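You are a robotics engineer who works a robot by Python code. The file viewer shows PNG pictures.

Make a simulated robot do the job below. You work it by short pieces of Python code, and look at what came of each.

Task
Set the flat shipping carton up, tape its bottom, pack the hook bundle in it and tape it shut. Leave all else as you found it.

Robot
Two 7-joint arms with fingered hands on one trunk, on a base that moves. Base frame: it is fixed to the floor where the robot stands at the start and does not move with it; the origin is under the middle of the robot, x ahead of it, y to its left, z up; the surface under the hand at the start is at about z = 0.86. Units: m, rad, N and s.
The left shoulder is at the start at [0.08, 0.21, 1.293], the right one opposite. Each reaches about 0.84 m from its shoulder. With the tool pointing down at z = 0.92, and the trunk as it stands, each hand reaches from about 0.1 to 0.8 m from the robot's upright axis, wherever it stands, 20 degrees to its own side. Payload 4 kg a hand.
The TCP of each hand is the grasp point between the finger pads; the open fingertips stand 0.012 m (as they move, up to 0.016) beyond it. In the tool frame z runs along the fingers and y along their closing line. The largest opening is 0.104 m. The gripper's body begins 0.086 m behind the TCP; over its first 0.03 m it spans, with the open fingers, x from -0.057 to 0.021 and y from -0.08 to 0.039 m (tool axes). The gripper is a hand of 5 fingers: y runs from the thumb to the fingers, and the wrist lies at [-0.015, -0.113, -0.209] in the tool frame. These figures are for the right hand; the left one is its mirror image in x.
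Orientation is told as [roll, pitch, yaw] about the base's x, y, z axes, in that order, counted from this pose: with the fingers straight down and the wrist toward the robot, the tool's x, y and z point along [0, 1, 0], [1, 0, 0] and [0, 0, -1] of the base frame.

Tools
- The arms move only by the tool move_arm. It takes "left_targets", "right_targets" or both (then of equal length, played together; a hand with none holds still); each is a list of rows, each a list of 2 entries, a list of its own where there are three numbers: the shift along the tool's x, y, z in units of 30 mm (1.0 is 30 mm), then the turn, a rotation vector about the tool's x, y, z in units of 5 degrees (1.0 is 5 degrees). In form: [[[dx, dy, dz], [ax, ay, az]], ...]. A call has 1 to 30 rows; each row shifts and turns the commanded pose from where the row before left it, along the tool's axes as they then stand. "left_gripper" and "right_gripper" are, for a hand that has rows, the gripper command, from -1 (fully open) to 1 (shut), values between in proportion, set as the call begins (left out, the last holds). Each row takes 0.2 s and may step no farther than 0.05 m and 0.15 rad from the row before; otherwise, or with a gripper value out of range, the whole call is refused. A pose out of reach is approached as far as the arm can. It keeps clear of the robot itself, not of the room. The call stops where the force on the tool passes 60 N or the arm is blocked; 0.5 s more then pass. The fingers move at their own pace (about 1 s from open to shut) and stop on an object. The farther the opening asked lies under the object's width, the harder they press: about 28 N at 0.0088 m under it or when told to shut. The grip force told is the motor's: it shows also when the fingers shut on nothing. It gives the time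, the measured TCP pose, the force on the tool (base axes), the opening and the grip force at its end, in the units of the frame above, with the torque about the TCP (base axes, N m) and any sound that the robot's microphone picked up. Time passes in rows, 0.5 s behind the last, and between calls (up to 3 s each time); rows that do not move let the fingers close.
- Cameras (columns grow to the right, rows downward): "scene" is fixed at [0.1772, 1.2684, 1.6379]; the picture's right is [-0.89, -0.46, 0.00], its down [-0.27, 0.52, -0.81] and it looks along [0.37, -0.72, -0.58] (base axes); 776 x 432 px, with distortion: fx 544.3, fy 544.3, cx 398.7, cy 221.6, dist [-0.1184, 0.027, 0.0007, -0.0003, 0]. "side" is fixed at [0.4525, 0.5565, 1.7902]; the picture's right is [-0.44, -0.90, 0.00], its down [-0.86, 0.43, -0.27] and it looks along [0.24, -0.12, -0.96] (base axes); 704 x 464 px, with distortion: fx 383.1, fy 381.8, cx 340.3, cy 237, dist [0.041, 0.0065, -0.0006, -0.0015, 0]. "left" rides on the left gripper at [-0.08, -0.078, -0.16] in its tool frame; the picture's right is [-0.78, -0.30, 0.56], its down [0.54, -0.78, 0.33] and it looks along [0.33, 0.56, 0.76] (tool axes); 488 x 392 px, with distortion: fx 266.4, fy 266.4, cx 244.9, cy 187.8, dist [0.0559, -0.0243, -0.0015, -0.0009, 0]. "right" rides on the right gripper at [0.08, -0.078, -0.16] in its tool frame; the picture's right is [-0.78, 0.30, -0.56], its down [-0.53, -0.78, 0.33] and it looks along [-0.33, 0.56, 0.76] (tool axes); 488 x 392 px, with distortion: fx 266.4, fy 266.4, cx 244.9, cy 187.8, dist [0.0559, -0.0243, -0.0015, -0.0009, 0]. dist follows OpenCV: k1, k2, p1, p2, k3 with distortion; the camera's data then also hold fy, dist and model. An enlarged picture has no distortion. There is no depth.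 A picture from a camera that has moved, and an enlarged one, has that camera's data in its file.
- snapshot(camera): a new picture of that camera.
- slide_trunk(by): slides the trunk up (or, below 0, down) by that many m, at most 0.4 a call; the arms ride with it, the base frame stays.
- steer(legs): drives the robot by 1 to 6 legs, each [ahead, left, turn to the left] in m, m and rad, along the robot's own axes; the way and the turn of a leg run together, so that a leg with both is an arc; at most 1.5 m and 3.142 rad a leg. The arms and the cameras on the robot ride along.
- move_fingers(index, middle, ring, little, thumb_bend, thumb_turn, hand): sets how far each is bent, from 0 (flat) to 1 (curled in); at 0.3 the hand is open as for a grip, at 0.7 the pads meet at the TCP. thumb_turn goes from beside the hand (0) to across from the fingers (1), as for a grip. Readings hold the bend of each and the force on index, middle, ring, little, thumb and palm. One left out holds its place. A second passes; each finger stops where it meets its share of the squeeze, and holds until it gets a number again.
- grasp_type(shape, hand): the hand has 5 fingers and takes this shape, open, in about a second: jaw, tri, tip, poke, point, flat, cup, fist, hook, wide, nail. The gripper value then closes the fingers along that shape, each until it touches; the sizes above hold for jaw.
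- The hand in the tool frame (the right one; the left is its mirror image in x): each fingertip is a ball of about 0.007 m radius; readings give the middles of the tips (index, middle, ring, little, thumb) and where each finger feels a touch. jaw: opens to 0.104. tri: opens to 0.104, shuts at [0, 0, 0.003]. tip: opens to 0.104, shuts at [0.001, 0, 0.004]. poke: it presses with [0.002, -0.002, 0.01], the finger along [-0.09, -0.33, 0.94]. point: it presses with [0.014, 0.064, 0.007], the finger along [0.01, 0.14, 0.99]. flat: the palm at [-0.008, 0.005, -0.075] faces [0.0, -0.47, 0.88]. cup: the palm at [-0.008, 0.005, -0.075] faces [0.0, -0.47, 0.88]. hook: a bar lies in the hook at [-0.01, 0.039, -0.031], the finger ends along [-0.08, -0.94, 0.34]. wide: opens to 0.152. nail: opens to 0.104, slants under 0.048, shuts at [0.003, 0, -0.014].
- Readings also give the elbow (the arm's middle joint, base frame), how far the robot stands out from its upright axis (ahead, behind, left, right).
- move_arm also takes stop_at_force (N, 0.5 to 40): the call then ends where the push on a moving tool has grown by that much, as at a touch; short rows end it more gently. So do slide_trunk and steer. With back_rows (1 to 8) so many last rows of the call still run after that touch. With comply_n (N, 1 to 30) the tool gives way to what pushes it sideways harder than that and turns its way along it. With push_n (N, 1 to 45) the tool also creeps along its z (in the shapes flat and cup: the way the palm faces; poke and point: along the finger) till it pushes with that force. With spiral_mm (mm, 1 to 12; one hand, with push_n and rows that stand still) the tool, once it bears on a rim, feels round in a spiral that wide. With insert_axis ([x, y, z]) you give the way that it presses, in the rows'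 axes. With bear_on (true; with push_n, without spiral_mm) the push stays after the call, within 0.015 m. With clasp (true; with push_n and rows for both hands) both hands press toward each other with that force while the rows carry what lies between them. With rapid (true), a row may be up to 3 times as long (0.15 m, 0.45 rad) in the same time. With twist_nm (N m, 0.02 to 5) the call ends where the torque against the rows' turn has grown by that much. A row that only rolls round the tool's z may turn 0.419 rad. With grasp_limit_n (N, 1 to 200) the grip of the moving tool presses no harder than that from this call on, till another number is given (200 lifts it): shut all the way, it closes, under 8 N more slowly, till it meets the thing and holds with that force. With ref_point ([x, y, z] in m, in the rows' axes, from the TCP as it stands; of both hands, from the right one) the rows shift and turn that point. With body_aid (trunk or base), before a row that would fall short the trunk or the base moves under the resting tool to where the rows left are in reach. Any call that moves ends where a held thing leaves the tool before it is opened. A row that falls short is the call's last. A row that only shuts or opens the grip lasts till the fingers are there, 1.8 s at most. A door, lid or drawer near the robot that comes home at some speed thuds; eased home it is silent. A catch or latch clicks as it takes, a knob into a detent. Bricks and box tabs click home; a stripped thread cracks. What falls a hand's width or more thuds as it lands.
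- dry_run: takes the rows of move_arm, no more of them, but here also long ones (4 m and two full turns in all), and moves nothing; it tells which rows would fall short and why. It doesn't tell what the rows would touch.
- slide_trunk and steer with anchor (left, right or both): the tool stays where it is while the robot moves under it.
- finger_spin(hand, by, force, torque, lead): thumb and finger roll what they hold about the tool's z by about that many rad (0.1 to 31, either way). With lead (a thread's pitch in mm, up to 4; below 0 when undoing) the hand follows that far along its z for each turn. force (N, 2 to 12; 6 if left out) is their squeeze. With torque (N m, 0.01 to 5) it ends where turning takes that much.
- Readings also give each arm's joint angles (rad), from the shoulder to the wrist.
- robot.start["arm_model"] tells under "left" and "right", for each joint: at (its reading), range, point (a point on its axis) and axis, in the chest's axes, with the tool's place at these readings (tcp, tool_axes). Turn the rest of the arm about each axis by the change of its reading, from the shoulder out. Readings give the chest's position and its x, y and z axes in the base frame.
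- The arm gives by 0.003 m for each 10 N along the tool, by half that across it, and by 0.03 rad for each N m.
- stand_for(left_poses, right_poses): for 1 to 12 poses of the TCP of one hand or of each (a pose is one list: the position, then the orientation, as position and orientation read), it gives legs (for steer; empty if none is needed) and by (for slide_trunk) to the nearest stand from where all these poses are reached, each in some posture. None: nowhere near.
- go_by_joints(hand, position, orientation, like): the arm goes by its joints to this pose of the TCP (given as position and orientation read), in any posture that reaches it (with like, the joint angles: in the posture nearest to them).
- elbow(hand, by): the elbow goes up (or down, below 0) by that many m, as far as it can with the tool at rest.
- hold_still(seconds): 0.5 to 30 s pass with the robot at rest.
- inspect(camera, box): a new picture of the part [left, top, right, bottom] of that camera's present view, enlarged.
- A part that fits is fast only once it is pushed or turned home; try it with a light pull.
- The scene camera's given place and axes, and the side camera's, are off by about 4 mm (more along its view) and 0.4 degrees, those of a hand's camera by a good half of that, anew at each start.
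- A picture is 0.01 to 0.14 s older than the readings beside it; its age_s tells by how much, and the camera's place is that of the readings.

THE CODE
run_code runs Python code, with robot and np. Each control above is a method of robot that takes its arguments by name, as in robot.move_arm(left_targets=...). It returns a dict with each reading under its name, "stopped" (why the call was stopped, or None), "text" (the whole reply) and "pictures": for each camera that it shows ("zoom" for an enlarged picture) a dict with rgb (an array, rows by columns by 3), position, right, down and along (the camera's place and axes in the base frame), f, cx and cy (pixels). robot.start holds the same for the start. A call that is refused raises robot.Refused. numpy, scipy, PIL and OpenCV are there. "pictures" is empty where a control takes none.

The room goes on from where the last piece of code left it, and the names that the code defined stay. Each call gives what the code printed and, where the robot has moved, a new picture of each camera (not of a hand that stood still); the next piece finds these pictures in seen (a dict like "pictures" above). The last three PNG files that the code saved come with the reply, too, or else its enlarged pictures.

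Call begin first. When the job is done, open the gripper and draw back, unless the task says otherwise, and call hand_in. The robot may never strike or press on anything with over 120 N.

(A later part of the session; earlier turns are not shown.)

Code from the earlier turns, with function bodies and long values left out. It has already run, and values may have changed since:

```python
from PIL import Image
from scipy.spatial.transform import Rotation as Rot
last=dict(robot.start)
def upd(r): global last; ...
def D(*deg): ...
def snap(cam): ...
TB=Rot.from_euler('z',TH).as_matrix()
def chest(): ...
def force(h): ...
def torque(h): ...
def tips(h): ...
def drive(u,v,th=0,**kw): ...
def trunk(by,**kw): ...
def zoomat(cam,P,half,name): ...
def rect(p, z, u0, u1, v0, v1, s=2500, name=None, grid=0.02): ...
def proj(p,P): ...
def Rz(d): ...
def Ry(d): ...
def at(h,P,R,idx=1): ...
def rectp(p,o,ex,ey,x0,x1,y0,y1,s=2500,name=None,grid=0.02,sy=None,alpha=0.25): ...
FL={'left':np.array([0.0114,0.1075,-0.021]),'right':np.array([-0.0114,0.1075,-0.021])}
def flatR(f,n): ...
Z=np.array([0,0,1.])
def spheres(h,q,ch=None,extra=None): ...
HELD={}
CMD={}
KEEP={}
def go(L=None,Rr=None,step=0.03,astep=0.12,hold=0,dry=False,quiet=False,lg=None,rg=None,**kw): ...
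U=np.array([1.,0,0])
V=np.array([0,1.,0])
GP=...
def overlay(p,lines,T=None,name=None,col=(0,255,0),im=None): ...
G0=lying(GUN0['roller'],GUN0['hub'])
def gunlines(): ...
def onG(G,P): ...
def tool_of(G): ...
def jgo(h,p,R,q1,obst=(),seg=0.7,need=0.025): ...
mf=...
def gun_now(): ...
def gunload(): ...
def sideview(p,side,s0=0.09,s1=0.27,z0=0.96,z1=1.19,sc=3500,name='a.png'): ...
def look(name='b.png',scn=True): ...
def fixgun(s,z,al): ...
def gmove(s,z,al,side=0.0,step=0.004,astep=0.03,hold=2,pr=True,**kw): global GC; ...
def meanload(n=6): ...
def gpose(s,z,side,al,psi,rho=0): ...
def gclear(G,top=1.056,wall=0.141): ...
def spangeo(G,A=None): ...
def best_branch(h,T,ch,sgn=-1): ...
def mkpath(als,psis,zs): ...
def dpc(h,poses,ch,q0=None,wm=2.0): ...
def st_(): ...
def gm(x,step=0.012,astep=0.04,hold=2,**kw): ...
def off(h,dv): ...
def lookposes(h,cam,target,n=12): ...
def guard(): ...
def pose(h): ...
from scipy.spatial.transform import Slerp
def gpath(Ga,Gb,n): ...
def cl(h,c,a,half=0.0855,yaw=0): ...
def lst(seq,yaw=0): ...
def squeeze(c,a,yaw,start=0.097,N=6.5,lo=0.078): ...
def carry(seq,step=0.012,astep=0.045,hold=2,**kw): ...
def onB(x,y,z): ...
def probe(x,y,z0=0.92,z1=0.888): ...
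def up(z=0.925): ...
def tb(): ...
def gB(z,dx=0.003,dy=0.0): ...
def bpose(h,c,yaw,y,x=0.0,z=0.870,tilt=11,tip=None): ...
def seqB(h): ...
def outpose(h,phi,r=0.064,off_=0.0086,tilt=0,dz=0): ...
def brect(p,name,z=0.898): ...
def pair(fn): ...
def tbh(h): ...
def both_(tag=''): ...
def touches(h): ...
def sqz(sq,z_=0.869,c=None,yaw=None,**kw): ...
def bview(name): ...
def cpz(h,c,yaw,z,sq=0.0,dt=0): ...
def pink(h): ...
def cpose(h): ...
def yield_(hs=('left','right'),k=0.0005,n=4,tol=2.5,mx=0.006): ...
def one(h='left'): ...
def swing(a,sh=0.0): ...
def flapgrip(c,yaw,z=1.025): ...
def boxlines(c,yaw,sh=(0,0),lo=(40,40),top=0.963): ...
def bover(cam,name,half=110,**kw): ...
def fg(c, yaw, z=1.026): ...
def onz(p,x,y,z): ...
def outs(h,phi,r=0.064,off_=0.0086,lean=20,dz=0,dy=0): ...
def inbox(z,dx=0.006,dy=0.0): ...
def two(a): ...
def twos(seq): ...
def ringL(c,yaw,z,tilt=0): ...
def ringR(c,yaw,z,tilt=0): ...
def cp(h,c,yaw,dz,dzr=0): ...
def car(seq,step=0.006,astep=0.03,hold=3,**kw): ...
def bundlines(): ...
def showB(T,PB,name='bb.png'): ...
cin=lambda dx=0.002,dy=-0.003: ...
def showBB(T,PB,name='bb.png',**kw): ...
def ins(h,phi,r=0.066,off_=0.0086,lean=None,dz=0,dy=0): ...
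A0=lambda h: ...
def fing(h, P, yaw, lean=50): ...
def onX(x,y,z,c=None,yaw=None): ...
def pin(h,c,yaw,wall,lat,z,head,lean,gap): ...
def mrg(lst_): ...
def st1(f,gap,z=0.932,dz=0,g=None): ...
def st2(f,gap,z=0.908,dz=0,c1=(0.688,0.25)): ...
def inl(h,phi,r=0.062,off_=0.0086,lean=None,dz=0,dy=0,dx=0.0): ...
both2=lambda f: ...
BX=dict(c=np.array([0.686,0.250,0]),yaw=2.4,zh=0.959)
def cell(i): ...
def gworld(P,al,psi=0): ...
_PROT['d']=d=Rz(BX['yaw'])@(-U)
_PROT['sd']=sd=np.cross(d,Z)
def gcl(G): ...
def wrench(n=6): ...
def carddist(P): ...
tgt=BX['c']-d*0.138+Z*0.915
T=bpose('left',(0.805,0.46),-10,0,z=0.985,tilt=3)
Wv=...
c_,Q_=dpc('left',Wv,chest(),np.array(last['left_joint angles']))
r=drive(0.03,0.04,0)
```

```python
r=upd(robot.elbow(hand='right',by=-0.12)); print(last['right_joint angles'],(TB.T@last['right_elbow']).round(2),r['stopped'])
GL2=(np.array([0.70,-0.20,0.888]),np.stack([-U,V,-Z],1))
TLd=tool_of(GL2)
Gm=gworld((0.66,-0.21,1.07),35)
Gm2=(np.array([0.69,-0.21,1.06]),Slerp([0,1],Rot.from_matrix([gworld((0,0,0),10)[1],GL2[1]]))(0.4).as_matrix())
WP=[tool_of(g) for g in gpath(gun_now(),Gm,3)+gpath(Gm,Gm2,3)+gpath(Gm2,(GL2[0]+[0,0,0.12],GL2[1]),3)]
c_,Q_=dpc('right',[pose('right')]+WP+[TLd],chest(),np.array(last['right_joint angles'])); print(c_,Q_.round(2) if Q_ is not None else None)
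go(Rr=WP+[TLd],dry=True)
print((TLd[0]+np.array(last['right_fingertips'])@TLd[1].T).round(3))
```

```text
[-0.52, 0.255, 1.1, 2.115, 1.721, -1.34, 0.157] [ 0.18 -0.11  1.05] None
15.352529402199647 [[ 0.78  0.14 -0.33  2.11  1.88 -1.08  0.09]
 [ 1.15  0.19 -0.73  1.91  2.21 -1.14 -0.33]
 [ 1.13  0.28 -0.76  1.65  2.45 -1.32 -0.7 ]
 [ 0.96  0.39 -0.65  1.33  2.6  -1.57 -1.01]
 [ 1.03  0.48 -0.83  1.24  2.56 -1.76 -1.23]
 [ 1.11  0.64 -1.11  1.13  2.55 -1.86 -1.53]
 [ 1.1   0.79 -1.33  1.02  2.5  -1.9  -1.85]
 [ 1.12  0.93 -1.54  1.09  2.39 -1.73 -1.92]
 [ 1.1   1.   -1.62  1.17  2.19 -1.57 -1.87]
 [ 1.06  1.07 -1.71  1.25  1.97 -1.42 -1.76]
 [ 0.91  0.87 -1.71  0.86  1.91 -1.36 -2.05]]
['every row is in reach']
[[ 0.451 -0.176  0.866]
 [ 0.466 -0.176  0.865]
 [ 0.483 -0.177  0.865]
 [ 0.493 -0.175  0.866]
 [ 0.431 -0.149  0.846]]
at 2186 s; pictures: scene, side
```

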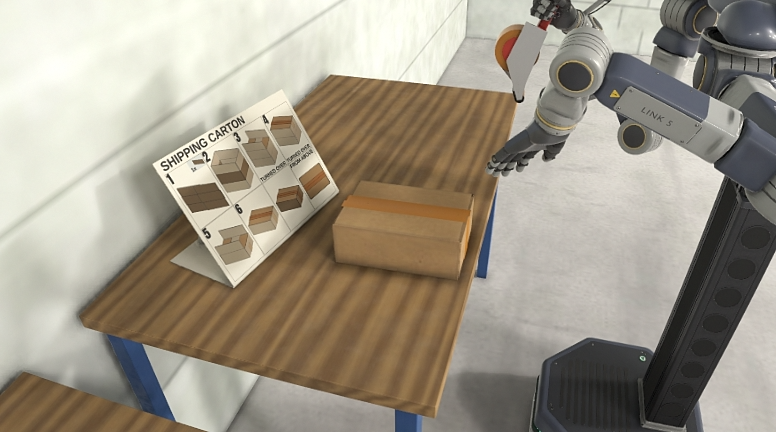

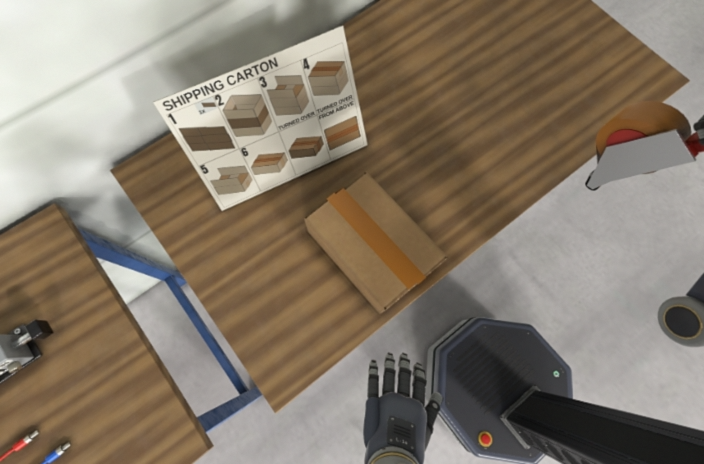

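```python
p_,R_g=pose('right')
ok=jgo('right',p_,R_g,np.array([0.78,0.14,-0.33,2.11,1.88,-1.08,0.09]),[((0.545,0.15,0.85),(0.83,0.35,0.965))],seg=0.5)
print(ok,last['right_joint angles'])
if ok:
    WP=[tool_of(g) for g in gpath(gun_now(),Gm,3)+gpath(Gm,Gm2,3)+gpath(Gm2,(GL2[0]+[0,0,0.12],GL2[1]),3)]
    r=go(Rr=WP+[TLd],dry=True)
    if 'every row' in r['text']:
        r=go(Rr=WP,step=0.02,astep=0.07,hold=2); print(r['stopped'],last['right_joint angles'],(TB.T@last['right_elbow']).round(2))
        Gc=gun_now()
        p1=zoomat('scene',onG(Gc,[0.12,0.03,0]),45,'a.png')
        p3=zoomat('side',onG(Gc,[0.12,0.03,0]),65,'c.png'); T_a=pose('right')
        for p_,n_ in ((p1,'a.png'),(p3,'c.png')):
            print({k_:proj(p_,onG(Gc,GP[k_]))[0].round(0).tolist() for k_ in ('roller','blade2','blade','hub','plate')}); overlay(p_,gunlines(),Gc,n_)
```

```text
R p [ 0.4457 -0.0748  1.3479] o [ 99.9 -35.8 -10.9] F [-0.1  0.8 -2.7] T [ 0.23  0.23 -0.02] w 0.0242 g 72.2 ff [26.8, 8.5, 11.2, 12.7, 21.6, 64.0]
  q [0.771, 0.134, -0.319, 2.115, 1.887, -1.094, 0.098] elbow [ 0.14 -0.17  1.04]
True [0.771, 0.134, -0.319, 2.115, 1.887, -1.094, 0.098]
['every row is in reach']
R p [ 0.4496 -0.1573  0.9421] o [  1.6 -10.8 106.7] F [ 0.5 -0.4 -4. ] T [-0.04  0.53  0.01] w 0.0242 g 69.6 ff [26.1, 8.6, 11.4, 13.6, 22.3, 56.5]
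stops so far 9, the hardest at 60 N
None [1.065, 0.794, -1.33, 1.271, 1.587, -1.682, -1.7] [ 0.21 -0.35  1.12]
{'roller': [197.0, 138.0], 'blade2': [200.0, 237.0], 'blade': [205.0, 158.0], 'hub': [359.0, 195.0], 'plate': [480.0, 309.0]}
{'roller': [278.0, 51.0], 'blade2': [227.0, 126.0], 'blade': [262.0, 84.0], 'hub': [336.0, 218.0], 'plate': [365.0, 353.0]}
at 2198 s; pictures: scene, right, side, a.png, c.png
```

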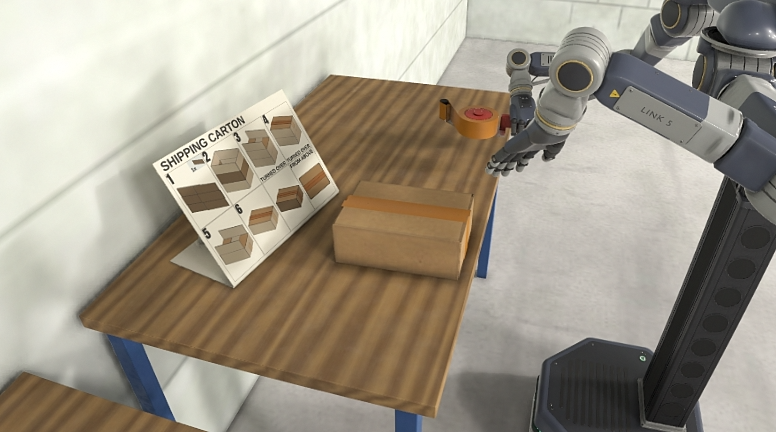

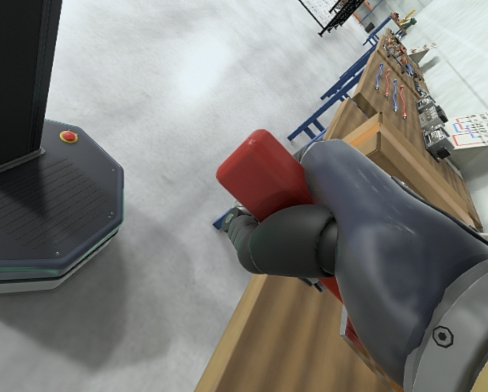

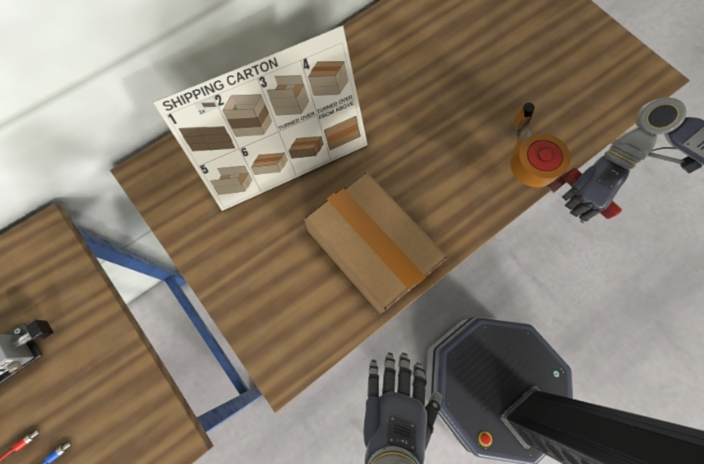

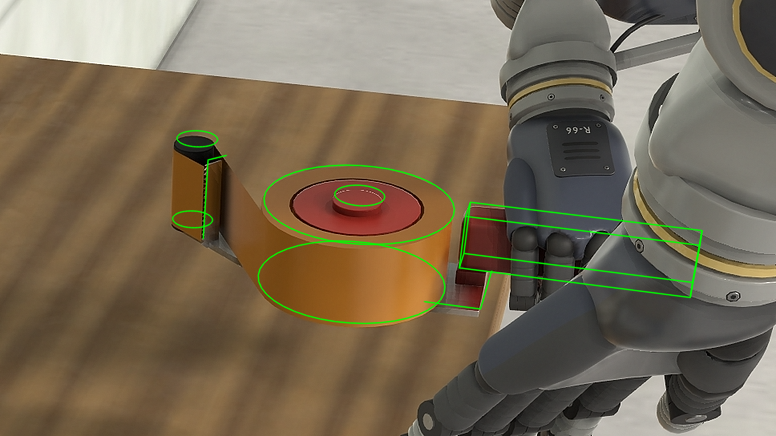

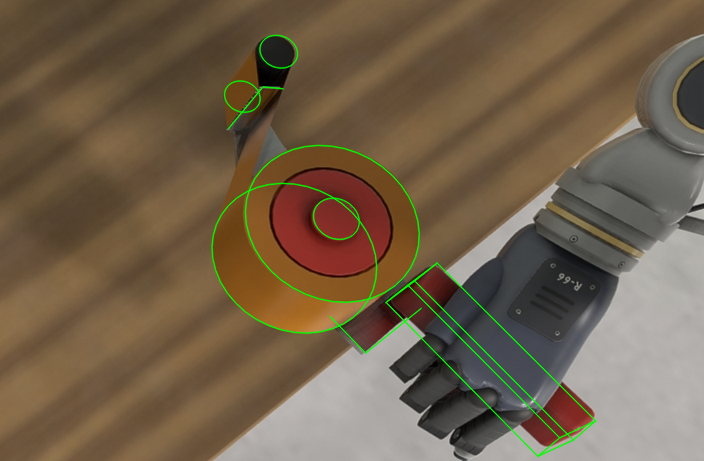

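```python
r=go(Rr=(TLd[0]+[0,0,0.02],TLd[1]),step=0.012,hold=2,stop_at_force=6)
KEEP['right']=True
for dz_ in (0.012,0.008,0.005,0.002,0.0,-0.003,-0.006):
    r=go(Rr=(TLd[0]+[0,0,dz_],TLd[1]),step=0.002,hold=3,quiet=True); print(dz_,force('right').round(1),torque('right').round(2),gun_now()[0].round(4),r.get('heard'))
    if force('right')[2]>-0.3: break
Gc=gun_now()
p1=zoomat('scene',onG(Gc,[0.12,0.03,0]),45,'a.png'); overlay(p1,gunlines(),Gc,'a.png');
```

```text
R p [ 0.4486 -0.1569  0.8416] o [  1.4 -10.9 106.8] F [-0.6  0.  -4.3] T [-0.04  0.54 -0.02] w 0.0242 g 69.1 ff [26.0, 8.7, 11.5, 13.5, 22.2, 56.3]
stops so far 9, the hardest at 60 N
0.012 [ 0.6 -0.  -4.7] [-0.02  0.52 -0.02] [ 0.7001 -0.1994  0.9015] None
0.008 [ 0.  -0.3 -4. ] [-0.05  0.51  0.  ] [ 0.7008 -0.1993  0.8971] None
0.005 [ 0.6  0.5 -3.4] [-0.01  0.54 -0.02] [ 0.7    -0.2003  0.8939] None
0.002 [-0.4 -0.5 -3. ] [0.04 0.27 0.01] [ 0.6986 -0.2005  0.8931] None
0.0 [ 0.6 -1.   2.3] [ 0.12  0.06 -0.04] [ 0.6989 -0.2001  0.8932] None
at 2209 s; pictures: scene, right, side, a.png
```

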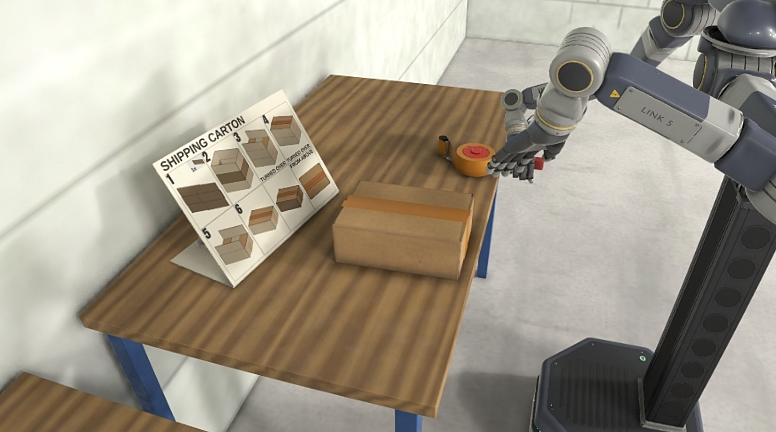

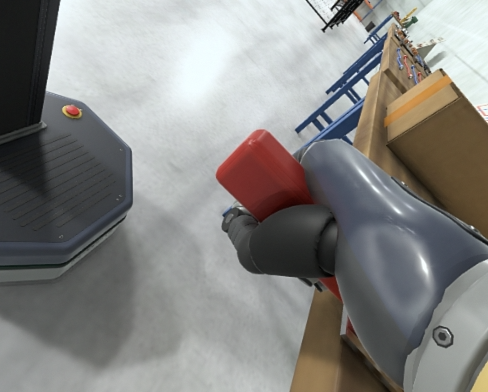

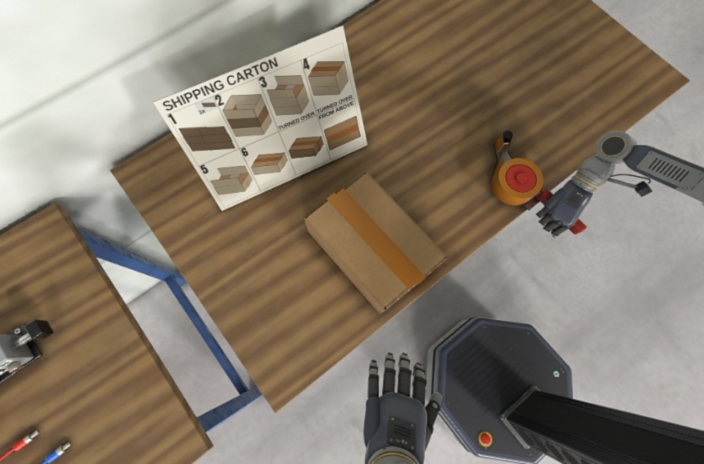

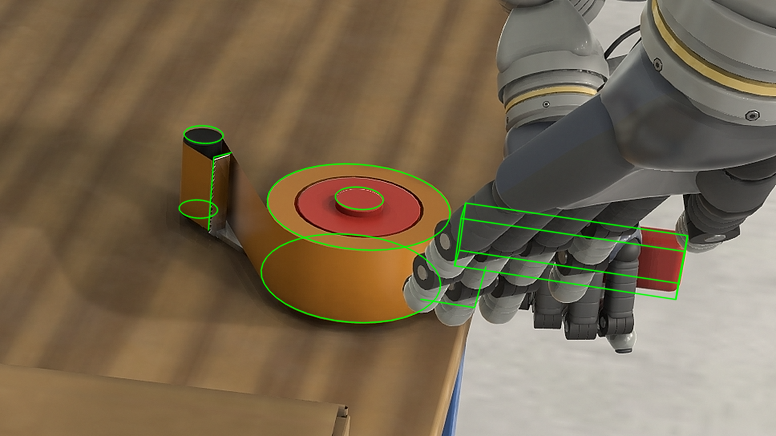

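```python
r=go(Rr=(TLd[0]+[0,0,0.001],TLd[1]),step=0.002,hold=2,quiet=True)
mf('right',thumb_bend=0.6)
mf('right',index=0.78,middle=0.78,ring=0.78,little=0.78)
mf('right',thumb_bend=0.3,thumb_turn=1)
mf('right',index=0.35,middle=0.35,ring=0.35,little=0.35)
print(np.round(tips('right'),3))
r=go(Rr=off('right',[0,0,0.012]),step=0.002,hold=2)
r=go(Rr=off('right',[0,0,0.11]),step=0.01,stop_at_force=4)
KEEP['right']=False; HELD['right']=[]; CMD.clear()
r=go(L=off('left',(-0.05,0.12,0.0)),quiet=True)
p1=zoomat('scene',onG(GL2,[0.12,0.03,0]),45,'a.png'); overlay(p1,gunlines(),GL2,'a.png')
p3=zoomat('side',onG(GL2,[0.12,0.03,0]),60,'c.png'); overlay(p3,gunlines(),GL2,'c.png')
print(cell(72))
```

```text
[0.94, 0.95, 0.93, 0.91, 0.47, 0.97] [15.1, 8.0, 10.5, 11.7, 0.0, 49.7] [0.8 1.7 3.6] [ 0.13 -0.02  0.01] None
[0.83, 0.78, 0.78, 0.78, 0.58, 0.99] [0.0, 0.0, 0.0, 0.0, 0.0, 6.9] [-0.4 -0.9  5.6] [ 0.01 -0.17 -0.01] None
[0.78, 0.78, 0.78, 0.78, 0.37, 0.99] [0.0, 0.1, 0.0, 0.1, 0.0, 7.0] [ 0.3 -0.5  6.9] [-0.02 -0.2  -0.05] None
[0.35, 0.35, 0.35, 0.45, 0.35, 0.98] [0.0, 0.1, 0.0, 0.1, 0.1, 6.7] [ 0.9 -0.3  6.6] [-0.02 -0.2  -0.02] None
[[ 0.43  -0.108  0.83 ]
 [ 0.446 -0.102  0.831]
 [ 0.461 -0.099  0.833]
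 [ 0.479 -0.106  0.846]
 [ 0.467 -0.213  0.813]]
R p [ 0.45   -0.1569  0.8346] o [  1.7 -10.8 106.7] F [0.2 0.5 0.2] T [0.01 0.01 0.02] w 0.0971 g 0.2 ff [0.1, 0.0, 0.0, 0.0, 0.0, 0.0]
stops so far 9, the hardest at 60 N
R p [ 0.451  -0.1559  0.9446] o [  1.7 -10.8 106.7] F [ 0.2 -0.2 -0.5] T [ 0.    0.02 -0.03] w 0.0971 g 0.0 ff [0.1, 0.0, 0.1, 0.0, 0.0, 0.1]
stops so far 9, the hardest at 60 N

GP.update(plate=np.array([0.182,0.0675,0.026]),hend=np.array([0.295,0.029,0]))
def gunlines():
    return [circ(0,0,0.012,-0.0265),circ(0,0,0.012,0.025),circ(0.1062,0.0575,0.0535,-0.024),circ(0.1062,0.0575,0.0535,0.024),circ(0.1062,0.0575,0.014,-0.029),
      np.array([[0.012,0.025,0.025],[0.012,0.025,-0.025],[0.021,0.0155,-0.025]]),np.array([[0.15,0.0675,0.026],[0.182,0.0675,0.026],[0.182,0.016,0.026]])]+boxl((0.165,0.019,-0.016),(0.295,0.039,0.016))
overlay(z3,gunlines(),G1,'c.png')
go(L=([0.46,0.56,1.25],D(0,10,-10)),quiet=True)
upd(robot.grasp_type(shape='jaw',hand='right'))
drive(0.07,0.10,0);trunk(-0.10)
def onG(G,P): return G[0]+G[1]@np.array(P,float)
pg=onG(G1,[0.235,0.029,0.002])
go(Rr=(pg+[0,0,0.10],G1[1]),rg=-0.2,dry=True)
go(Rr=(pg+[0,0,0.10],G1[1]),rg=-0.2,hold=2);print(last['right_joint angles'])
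at 2225 s; pictures: scene, right, left, side, a.png, c.png
```

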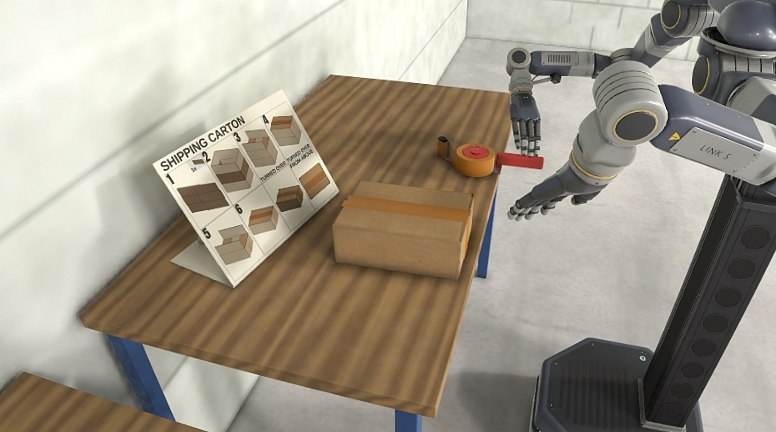

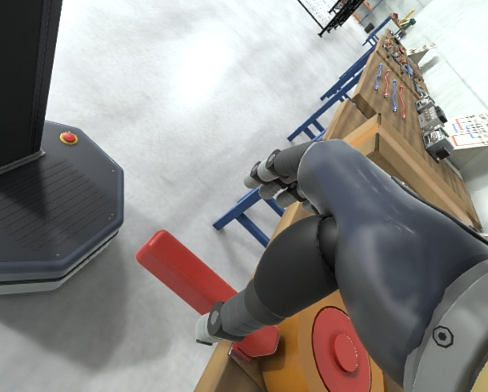

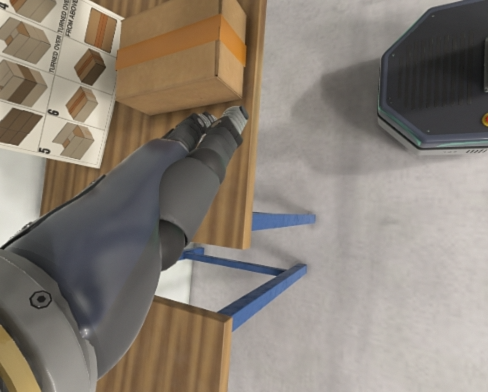

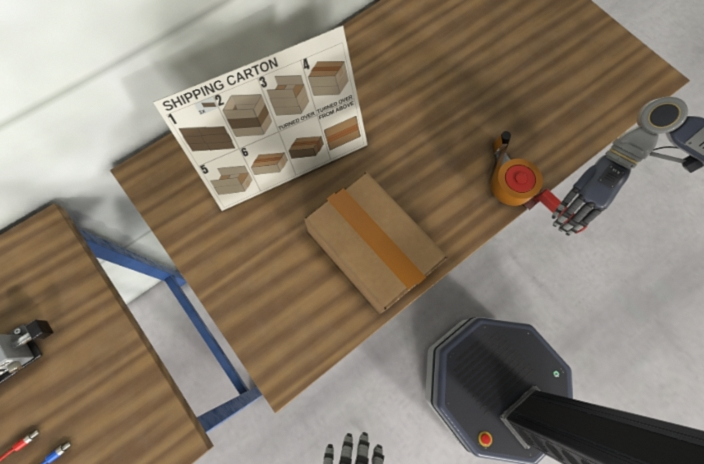

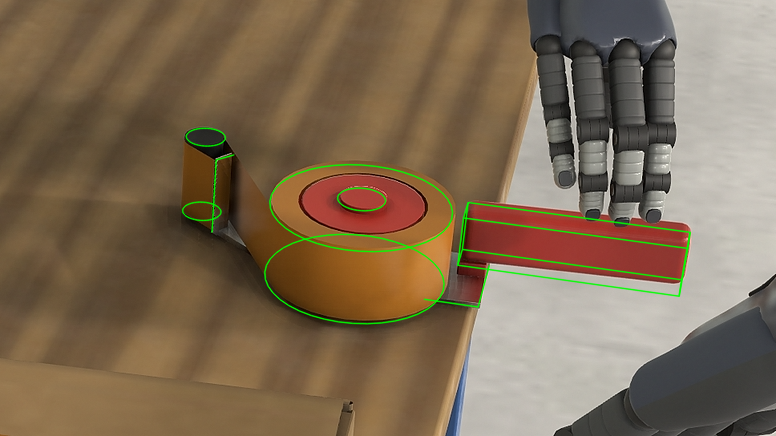

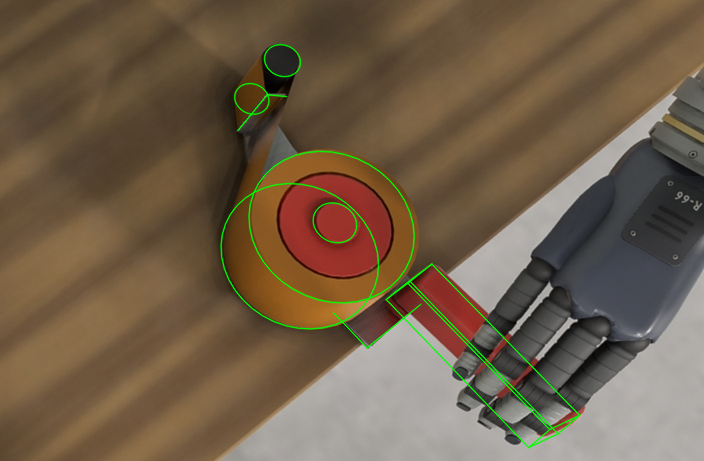

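```python
go(Rr=(np.array([0.40,-0.16,1.03]),D(0,0,90)),quiet=True)
upd(robot.grasp_type(shape='jaw',hand='right'))
r=drive(0.14,0.02,0); CMD.clear(); print(last['stops so far'],tips('left').min(0),tips('right').min(0))
PIN=np.array([0.235,0.026,0.002])
pg=onG(GL2,PIN); p0=onG(G0,PIN)
r=go(Rr=[(pg+0.08*Z,GL2[1]),(pg,GL2[1]),(p0,G0[1]),(p0+0.12*Z,G0[1])],dry=True)
if 'every row' in r['text']:
    go(Rr=(pg+0.06*Z,GL2[1]),rg=-0.2,quiet=True,hold=2)
    r=go(Rr=(pg,GL2[1]),step=0.005,stop_at_force=4)
    if not r['stopped']:
        r=go(Rr=(None,None),rg=1,hold=6,grasp_limit_n=20); print(last['right_fingertips'])
```

```text
base [0.1425 0.0254 0.004 ] None
9, the hardest at 60 N [0.4506 0.4651 1.1686] [ 0.4839 -0.2569  1.026 ]
['every row is in reach']
R p [ 0.4647 -0.1742  0.8833] o [ 0.1  0.1 90. ] F [-0.3  0.8  1.2] T [-0.01  0.01 -0.01] w 0.0639 g 0.0 ff [0.0, 0.0, 0.1, 0.0, 0.1, 0.0]
stops so far 9, the hardest at 60 N
R p [ 0.4651 -0.1742  0.8832] o [ 0.1 -0.1 90. ] F [-0.3 -0.1 -0.1] T [ 0.02 -0.01  0.07] w 0.0137 g 19.6 ff [11.1, 5.5, 2.4, 1.3, 19.9, 0.1]
stops so far 9, the hardest at 60 N
[[0.0068, 0.013, 0.0038], [-0.0103, 0.0142, 0.0036], [-0.0267, 0.0136, 0.0005], [-0.0424, 0.0143, -0.0122], [0.0017, -0.0181, 0.0033]]
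at 2237 s; pictures: scene, right, left, side
```

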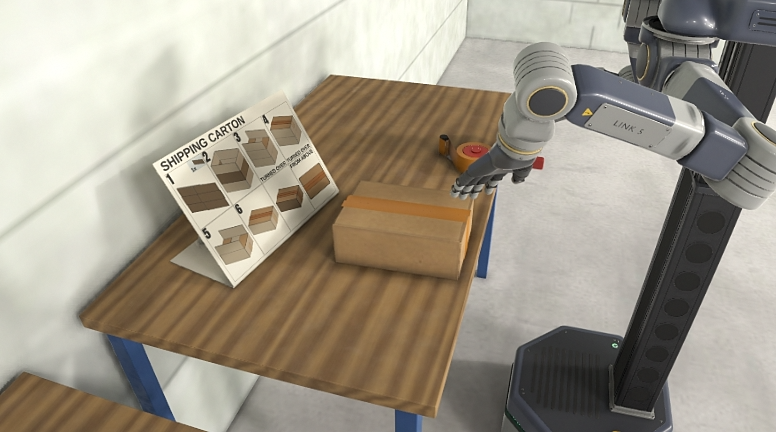

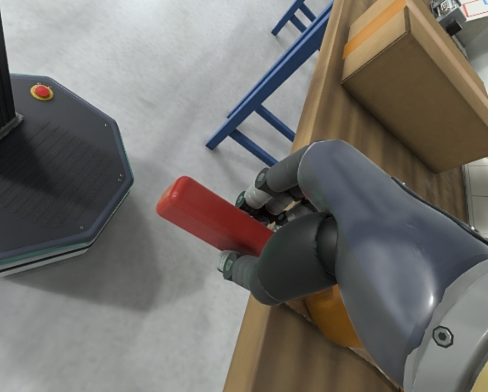

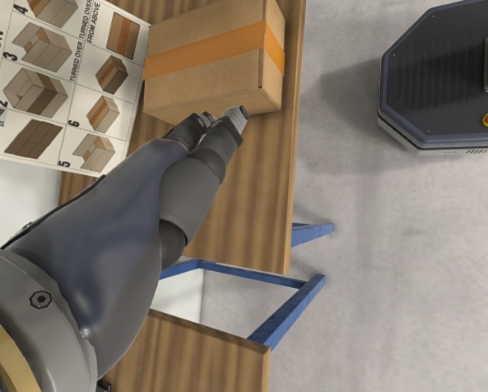

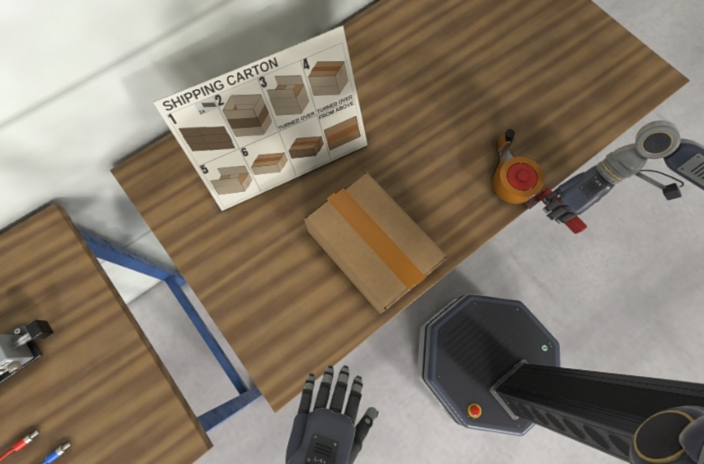

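```python
KEEP['right']=True; CMD['right']=pose('right')
zt=pose('right')[0][2]+0.0005
r=go(Rr=(np.array([p0[0],p0[1]+0.002,zt]),Rz(2.5)@G0[1]),step=0.008,astep=0.03,hold=2)
ps0=robot.start['pictures']['side']
def cmpview(name,u0=0.55,u1=0.95,v0=-0.26,v1=0.0):
    a=rect(ps0,0.915,u0,u1,v0,v1,1800,None,0.05); b=rect(snap('side'),0.915,u0,u1,v0,v1,1800,None,0.05)
    Image.fromarray(np.hstack([a,b])).save(name)
cmpview('a.png')
```

```text
R p [ 0.6493 -0.1571  0.8832] o [  0.1   0.1 101.5] F [-1.4 -0.1  2. ] T [ 0.    0.02 -0.01] w 0.0139 g 19.9 ff [12.2, 5.8, 2.0, 0.6, 20.5, 0.0]
stops so far 9, the hardest at 60 N
at 2242 s; pictures: scene, right, side, a.png
```

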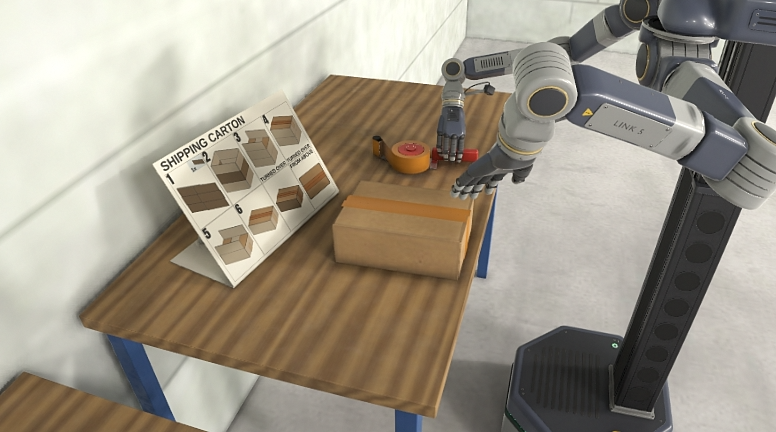

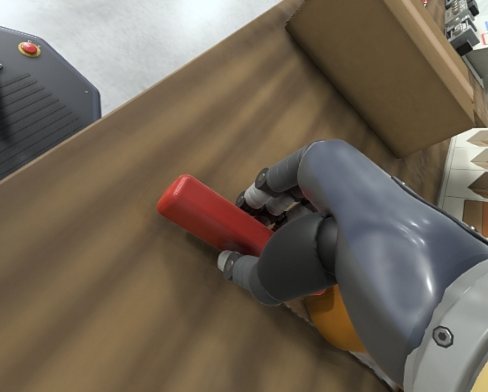

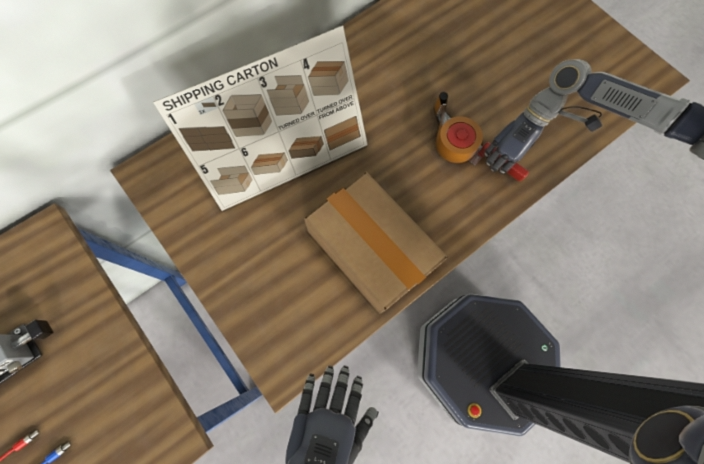

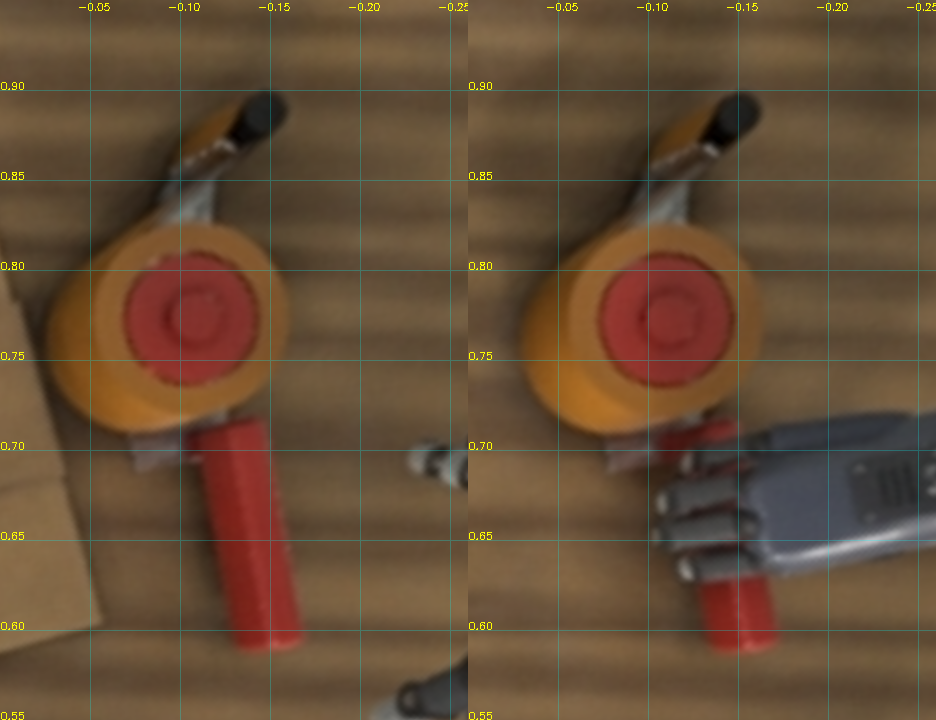

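```python
r=go(Rr=off('right',(0,0.002,0)),hold=1,quiet=True)
r=go(Rr=(None,None),rg=-0.3,hold=5,quiet=True,grasp_limit_n=200); KEEP.clear(); CMD.clear()
r=go(Rr=off('right',(0,0,0.07)),step=0.008,stop_at_force=5)
if not r['stopped']:
    r=go(Rr=[off('right',(0,0,0.10)),(np.array([0.50,-0.25,1.10]),D(0,0,60))],rg=-1,quiet=True)
    upd(robot.grasp_type(shape='jaw',hand='left'))
    r=go(L=cpose('left'),lg=-1,hold=3,quiet=True)
    r=drive(-0.02,0.02,0); print(last['stops so far'])
    upd(robot.hold_still(seconds=20))
    print(pose('left')[0],pose('right')[0],last['left_opening'] if 'left_opening' in last else '')
    s_now=snap('side'); c_now=snap('scene')
    Image.fromarray(np.vstack([np.asarray(ps0['rgb']).astype('uint8'),np.asarray(s_now['rgb']).astype('uint8')])).save('a.png')
    Image.fromarray(np.vstack([np.asarray(robot.start['pictures']['scene']['rgb']).astype('uint8'),np.asarray(c_now['rgb']).astype('uint8')])).save('b.png')
    zoomat('scene',BX['c']+Z*0.92,55,'c.png')
```

```text
R p [ 0.6504 -0.1546  0.9528] o [  0.2   0.2 101.5] F [ 0.9 -0.2 -0.5] T [-0.   -0.02  0.01] w 0.0666 g 0.2 ff [0.0, 0.0, 0.0, 0.0, 0.0, 0.1]
stops so far 9, the hardest at 60 N
base [-0.0205  0.0164 -0.005 ] None
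9, the hardest at 60 N
[0.2853 0.5474 1.1804] [ 0.336  -0.2575  1.1007]
at 2276 s; pictures: scene, right, left, side, a.png, b.png, c.png
```

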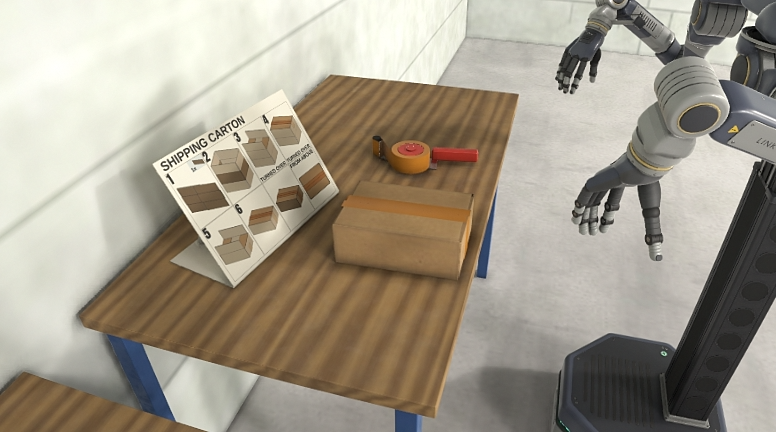

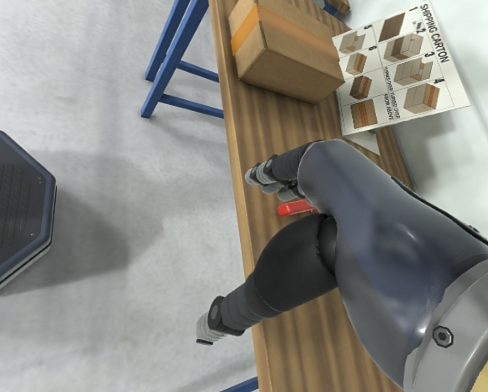

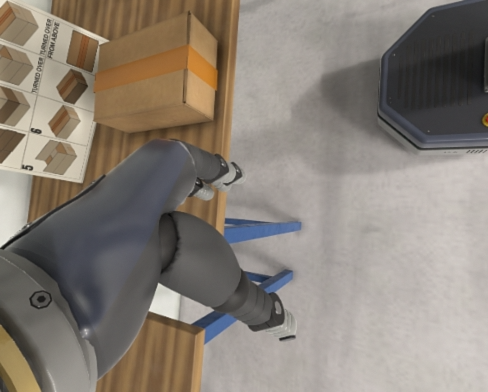

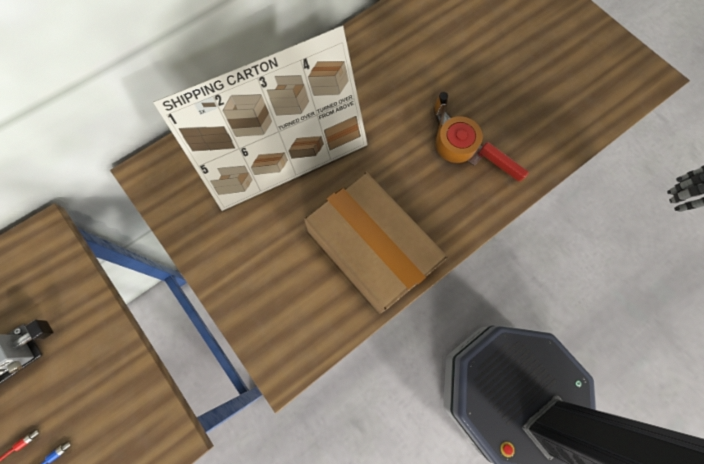

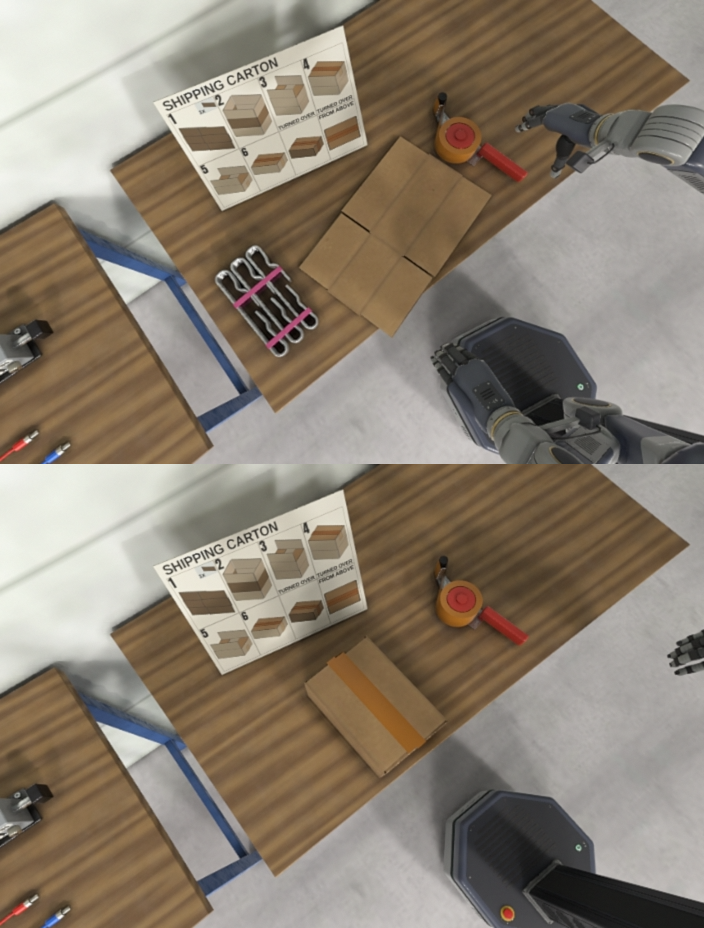

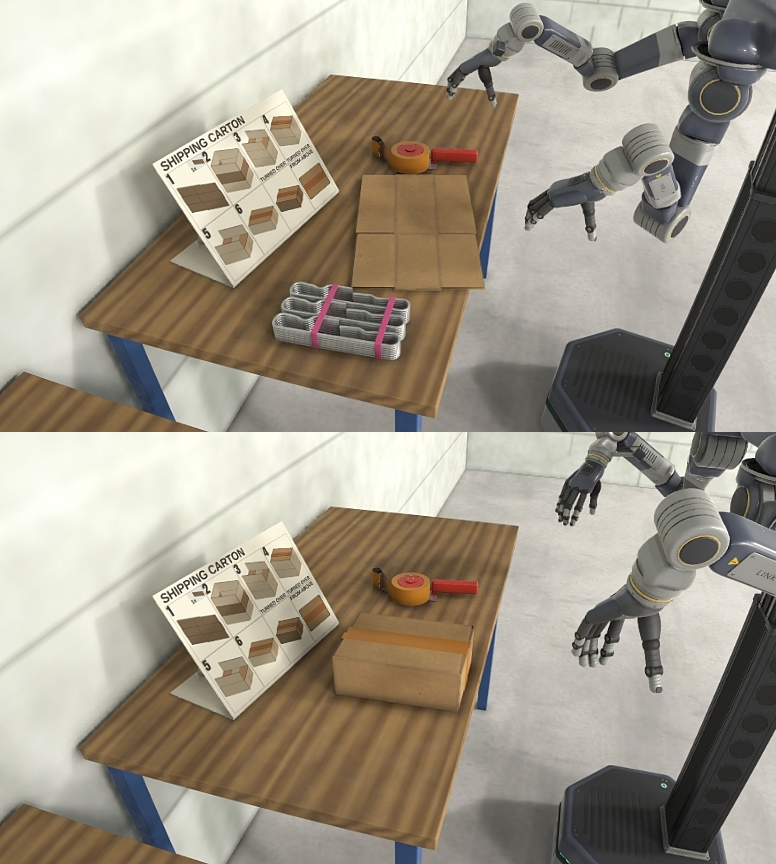

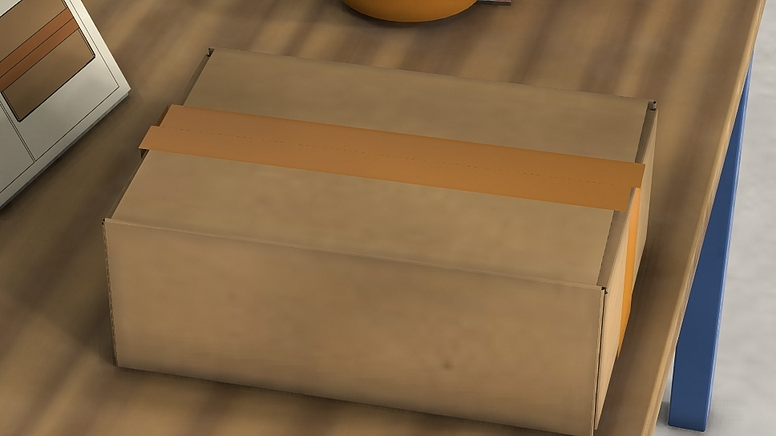

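Request:
hand_in()

```text
Handed in.
```

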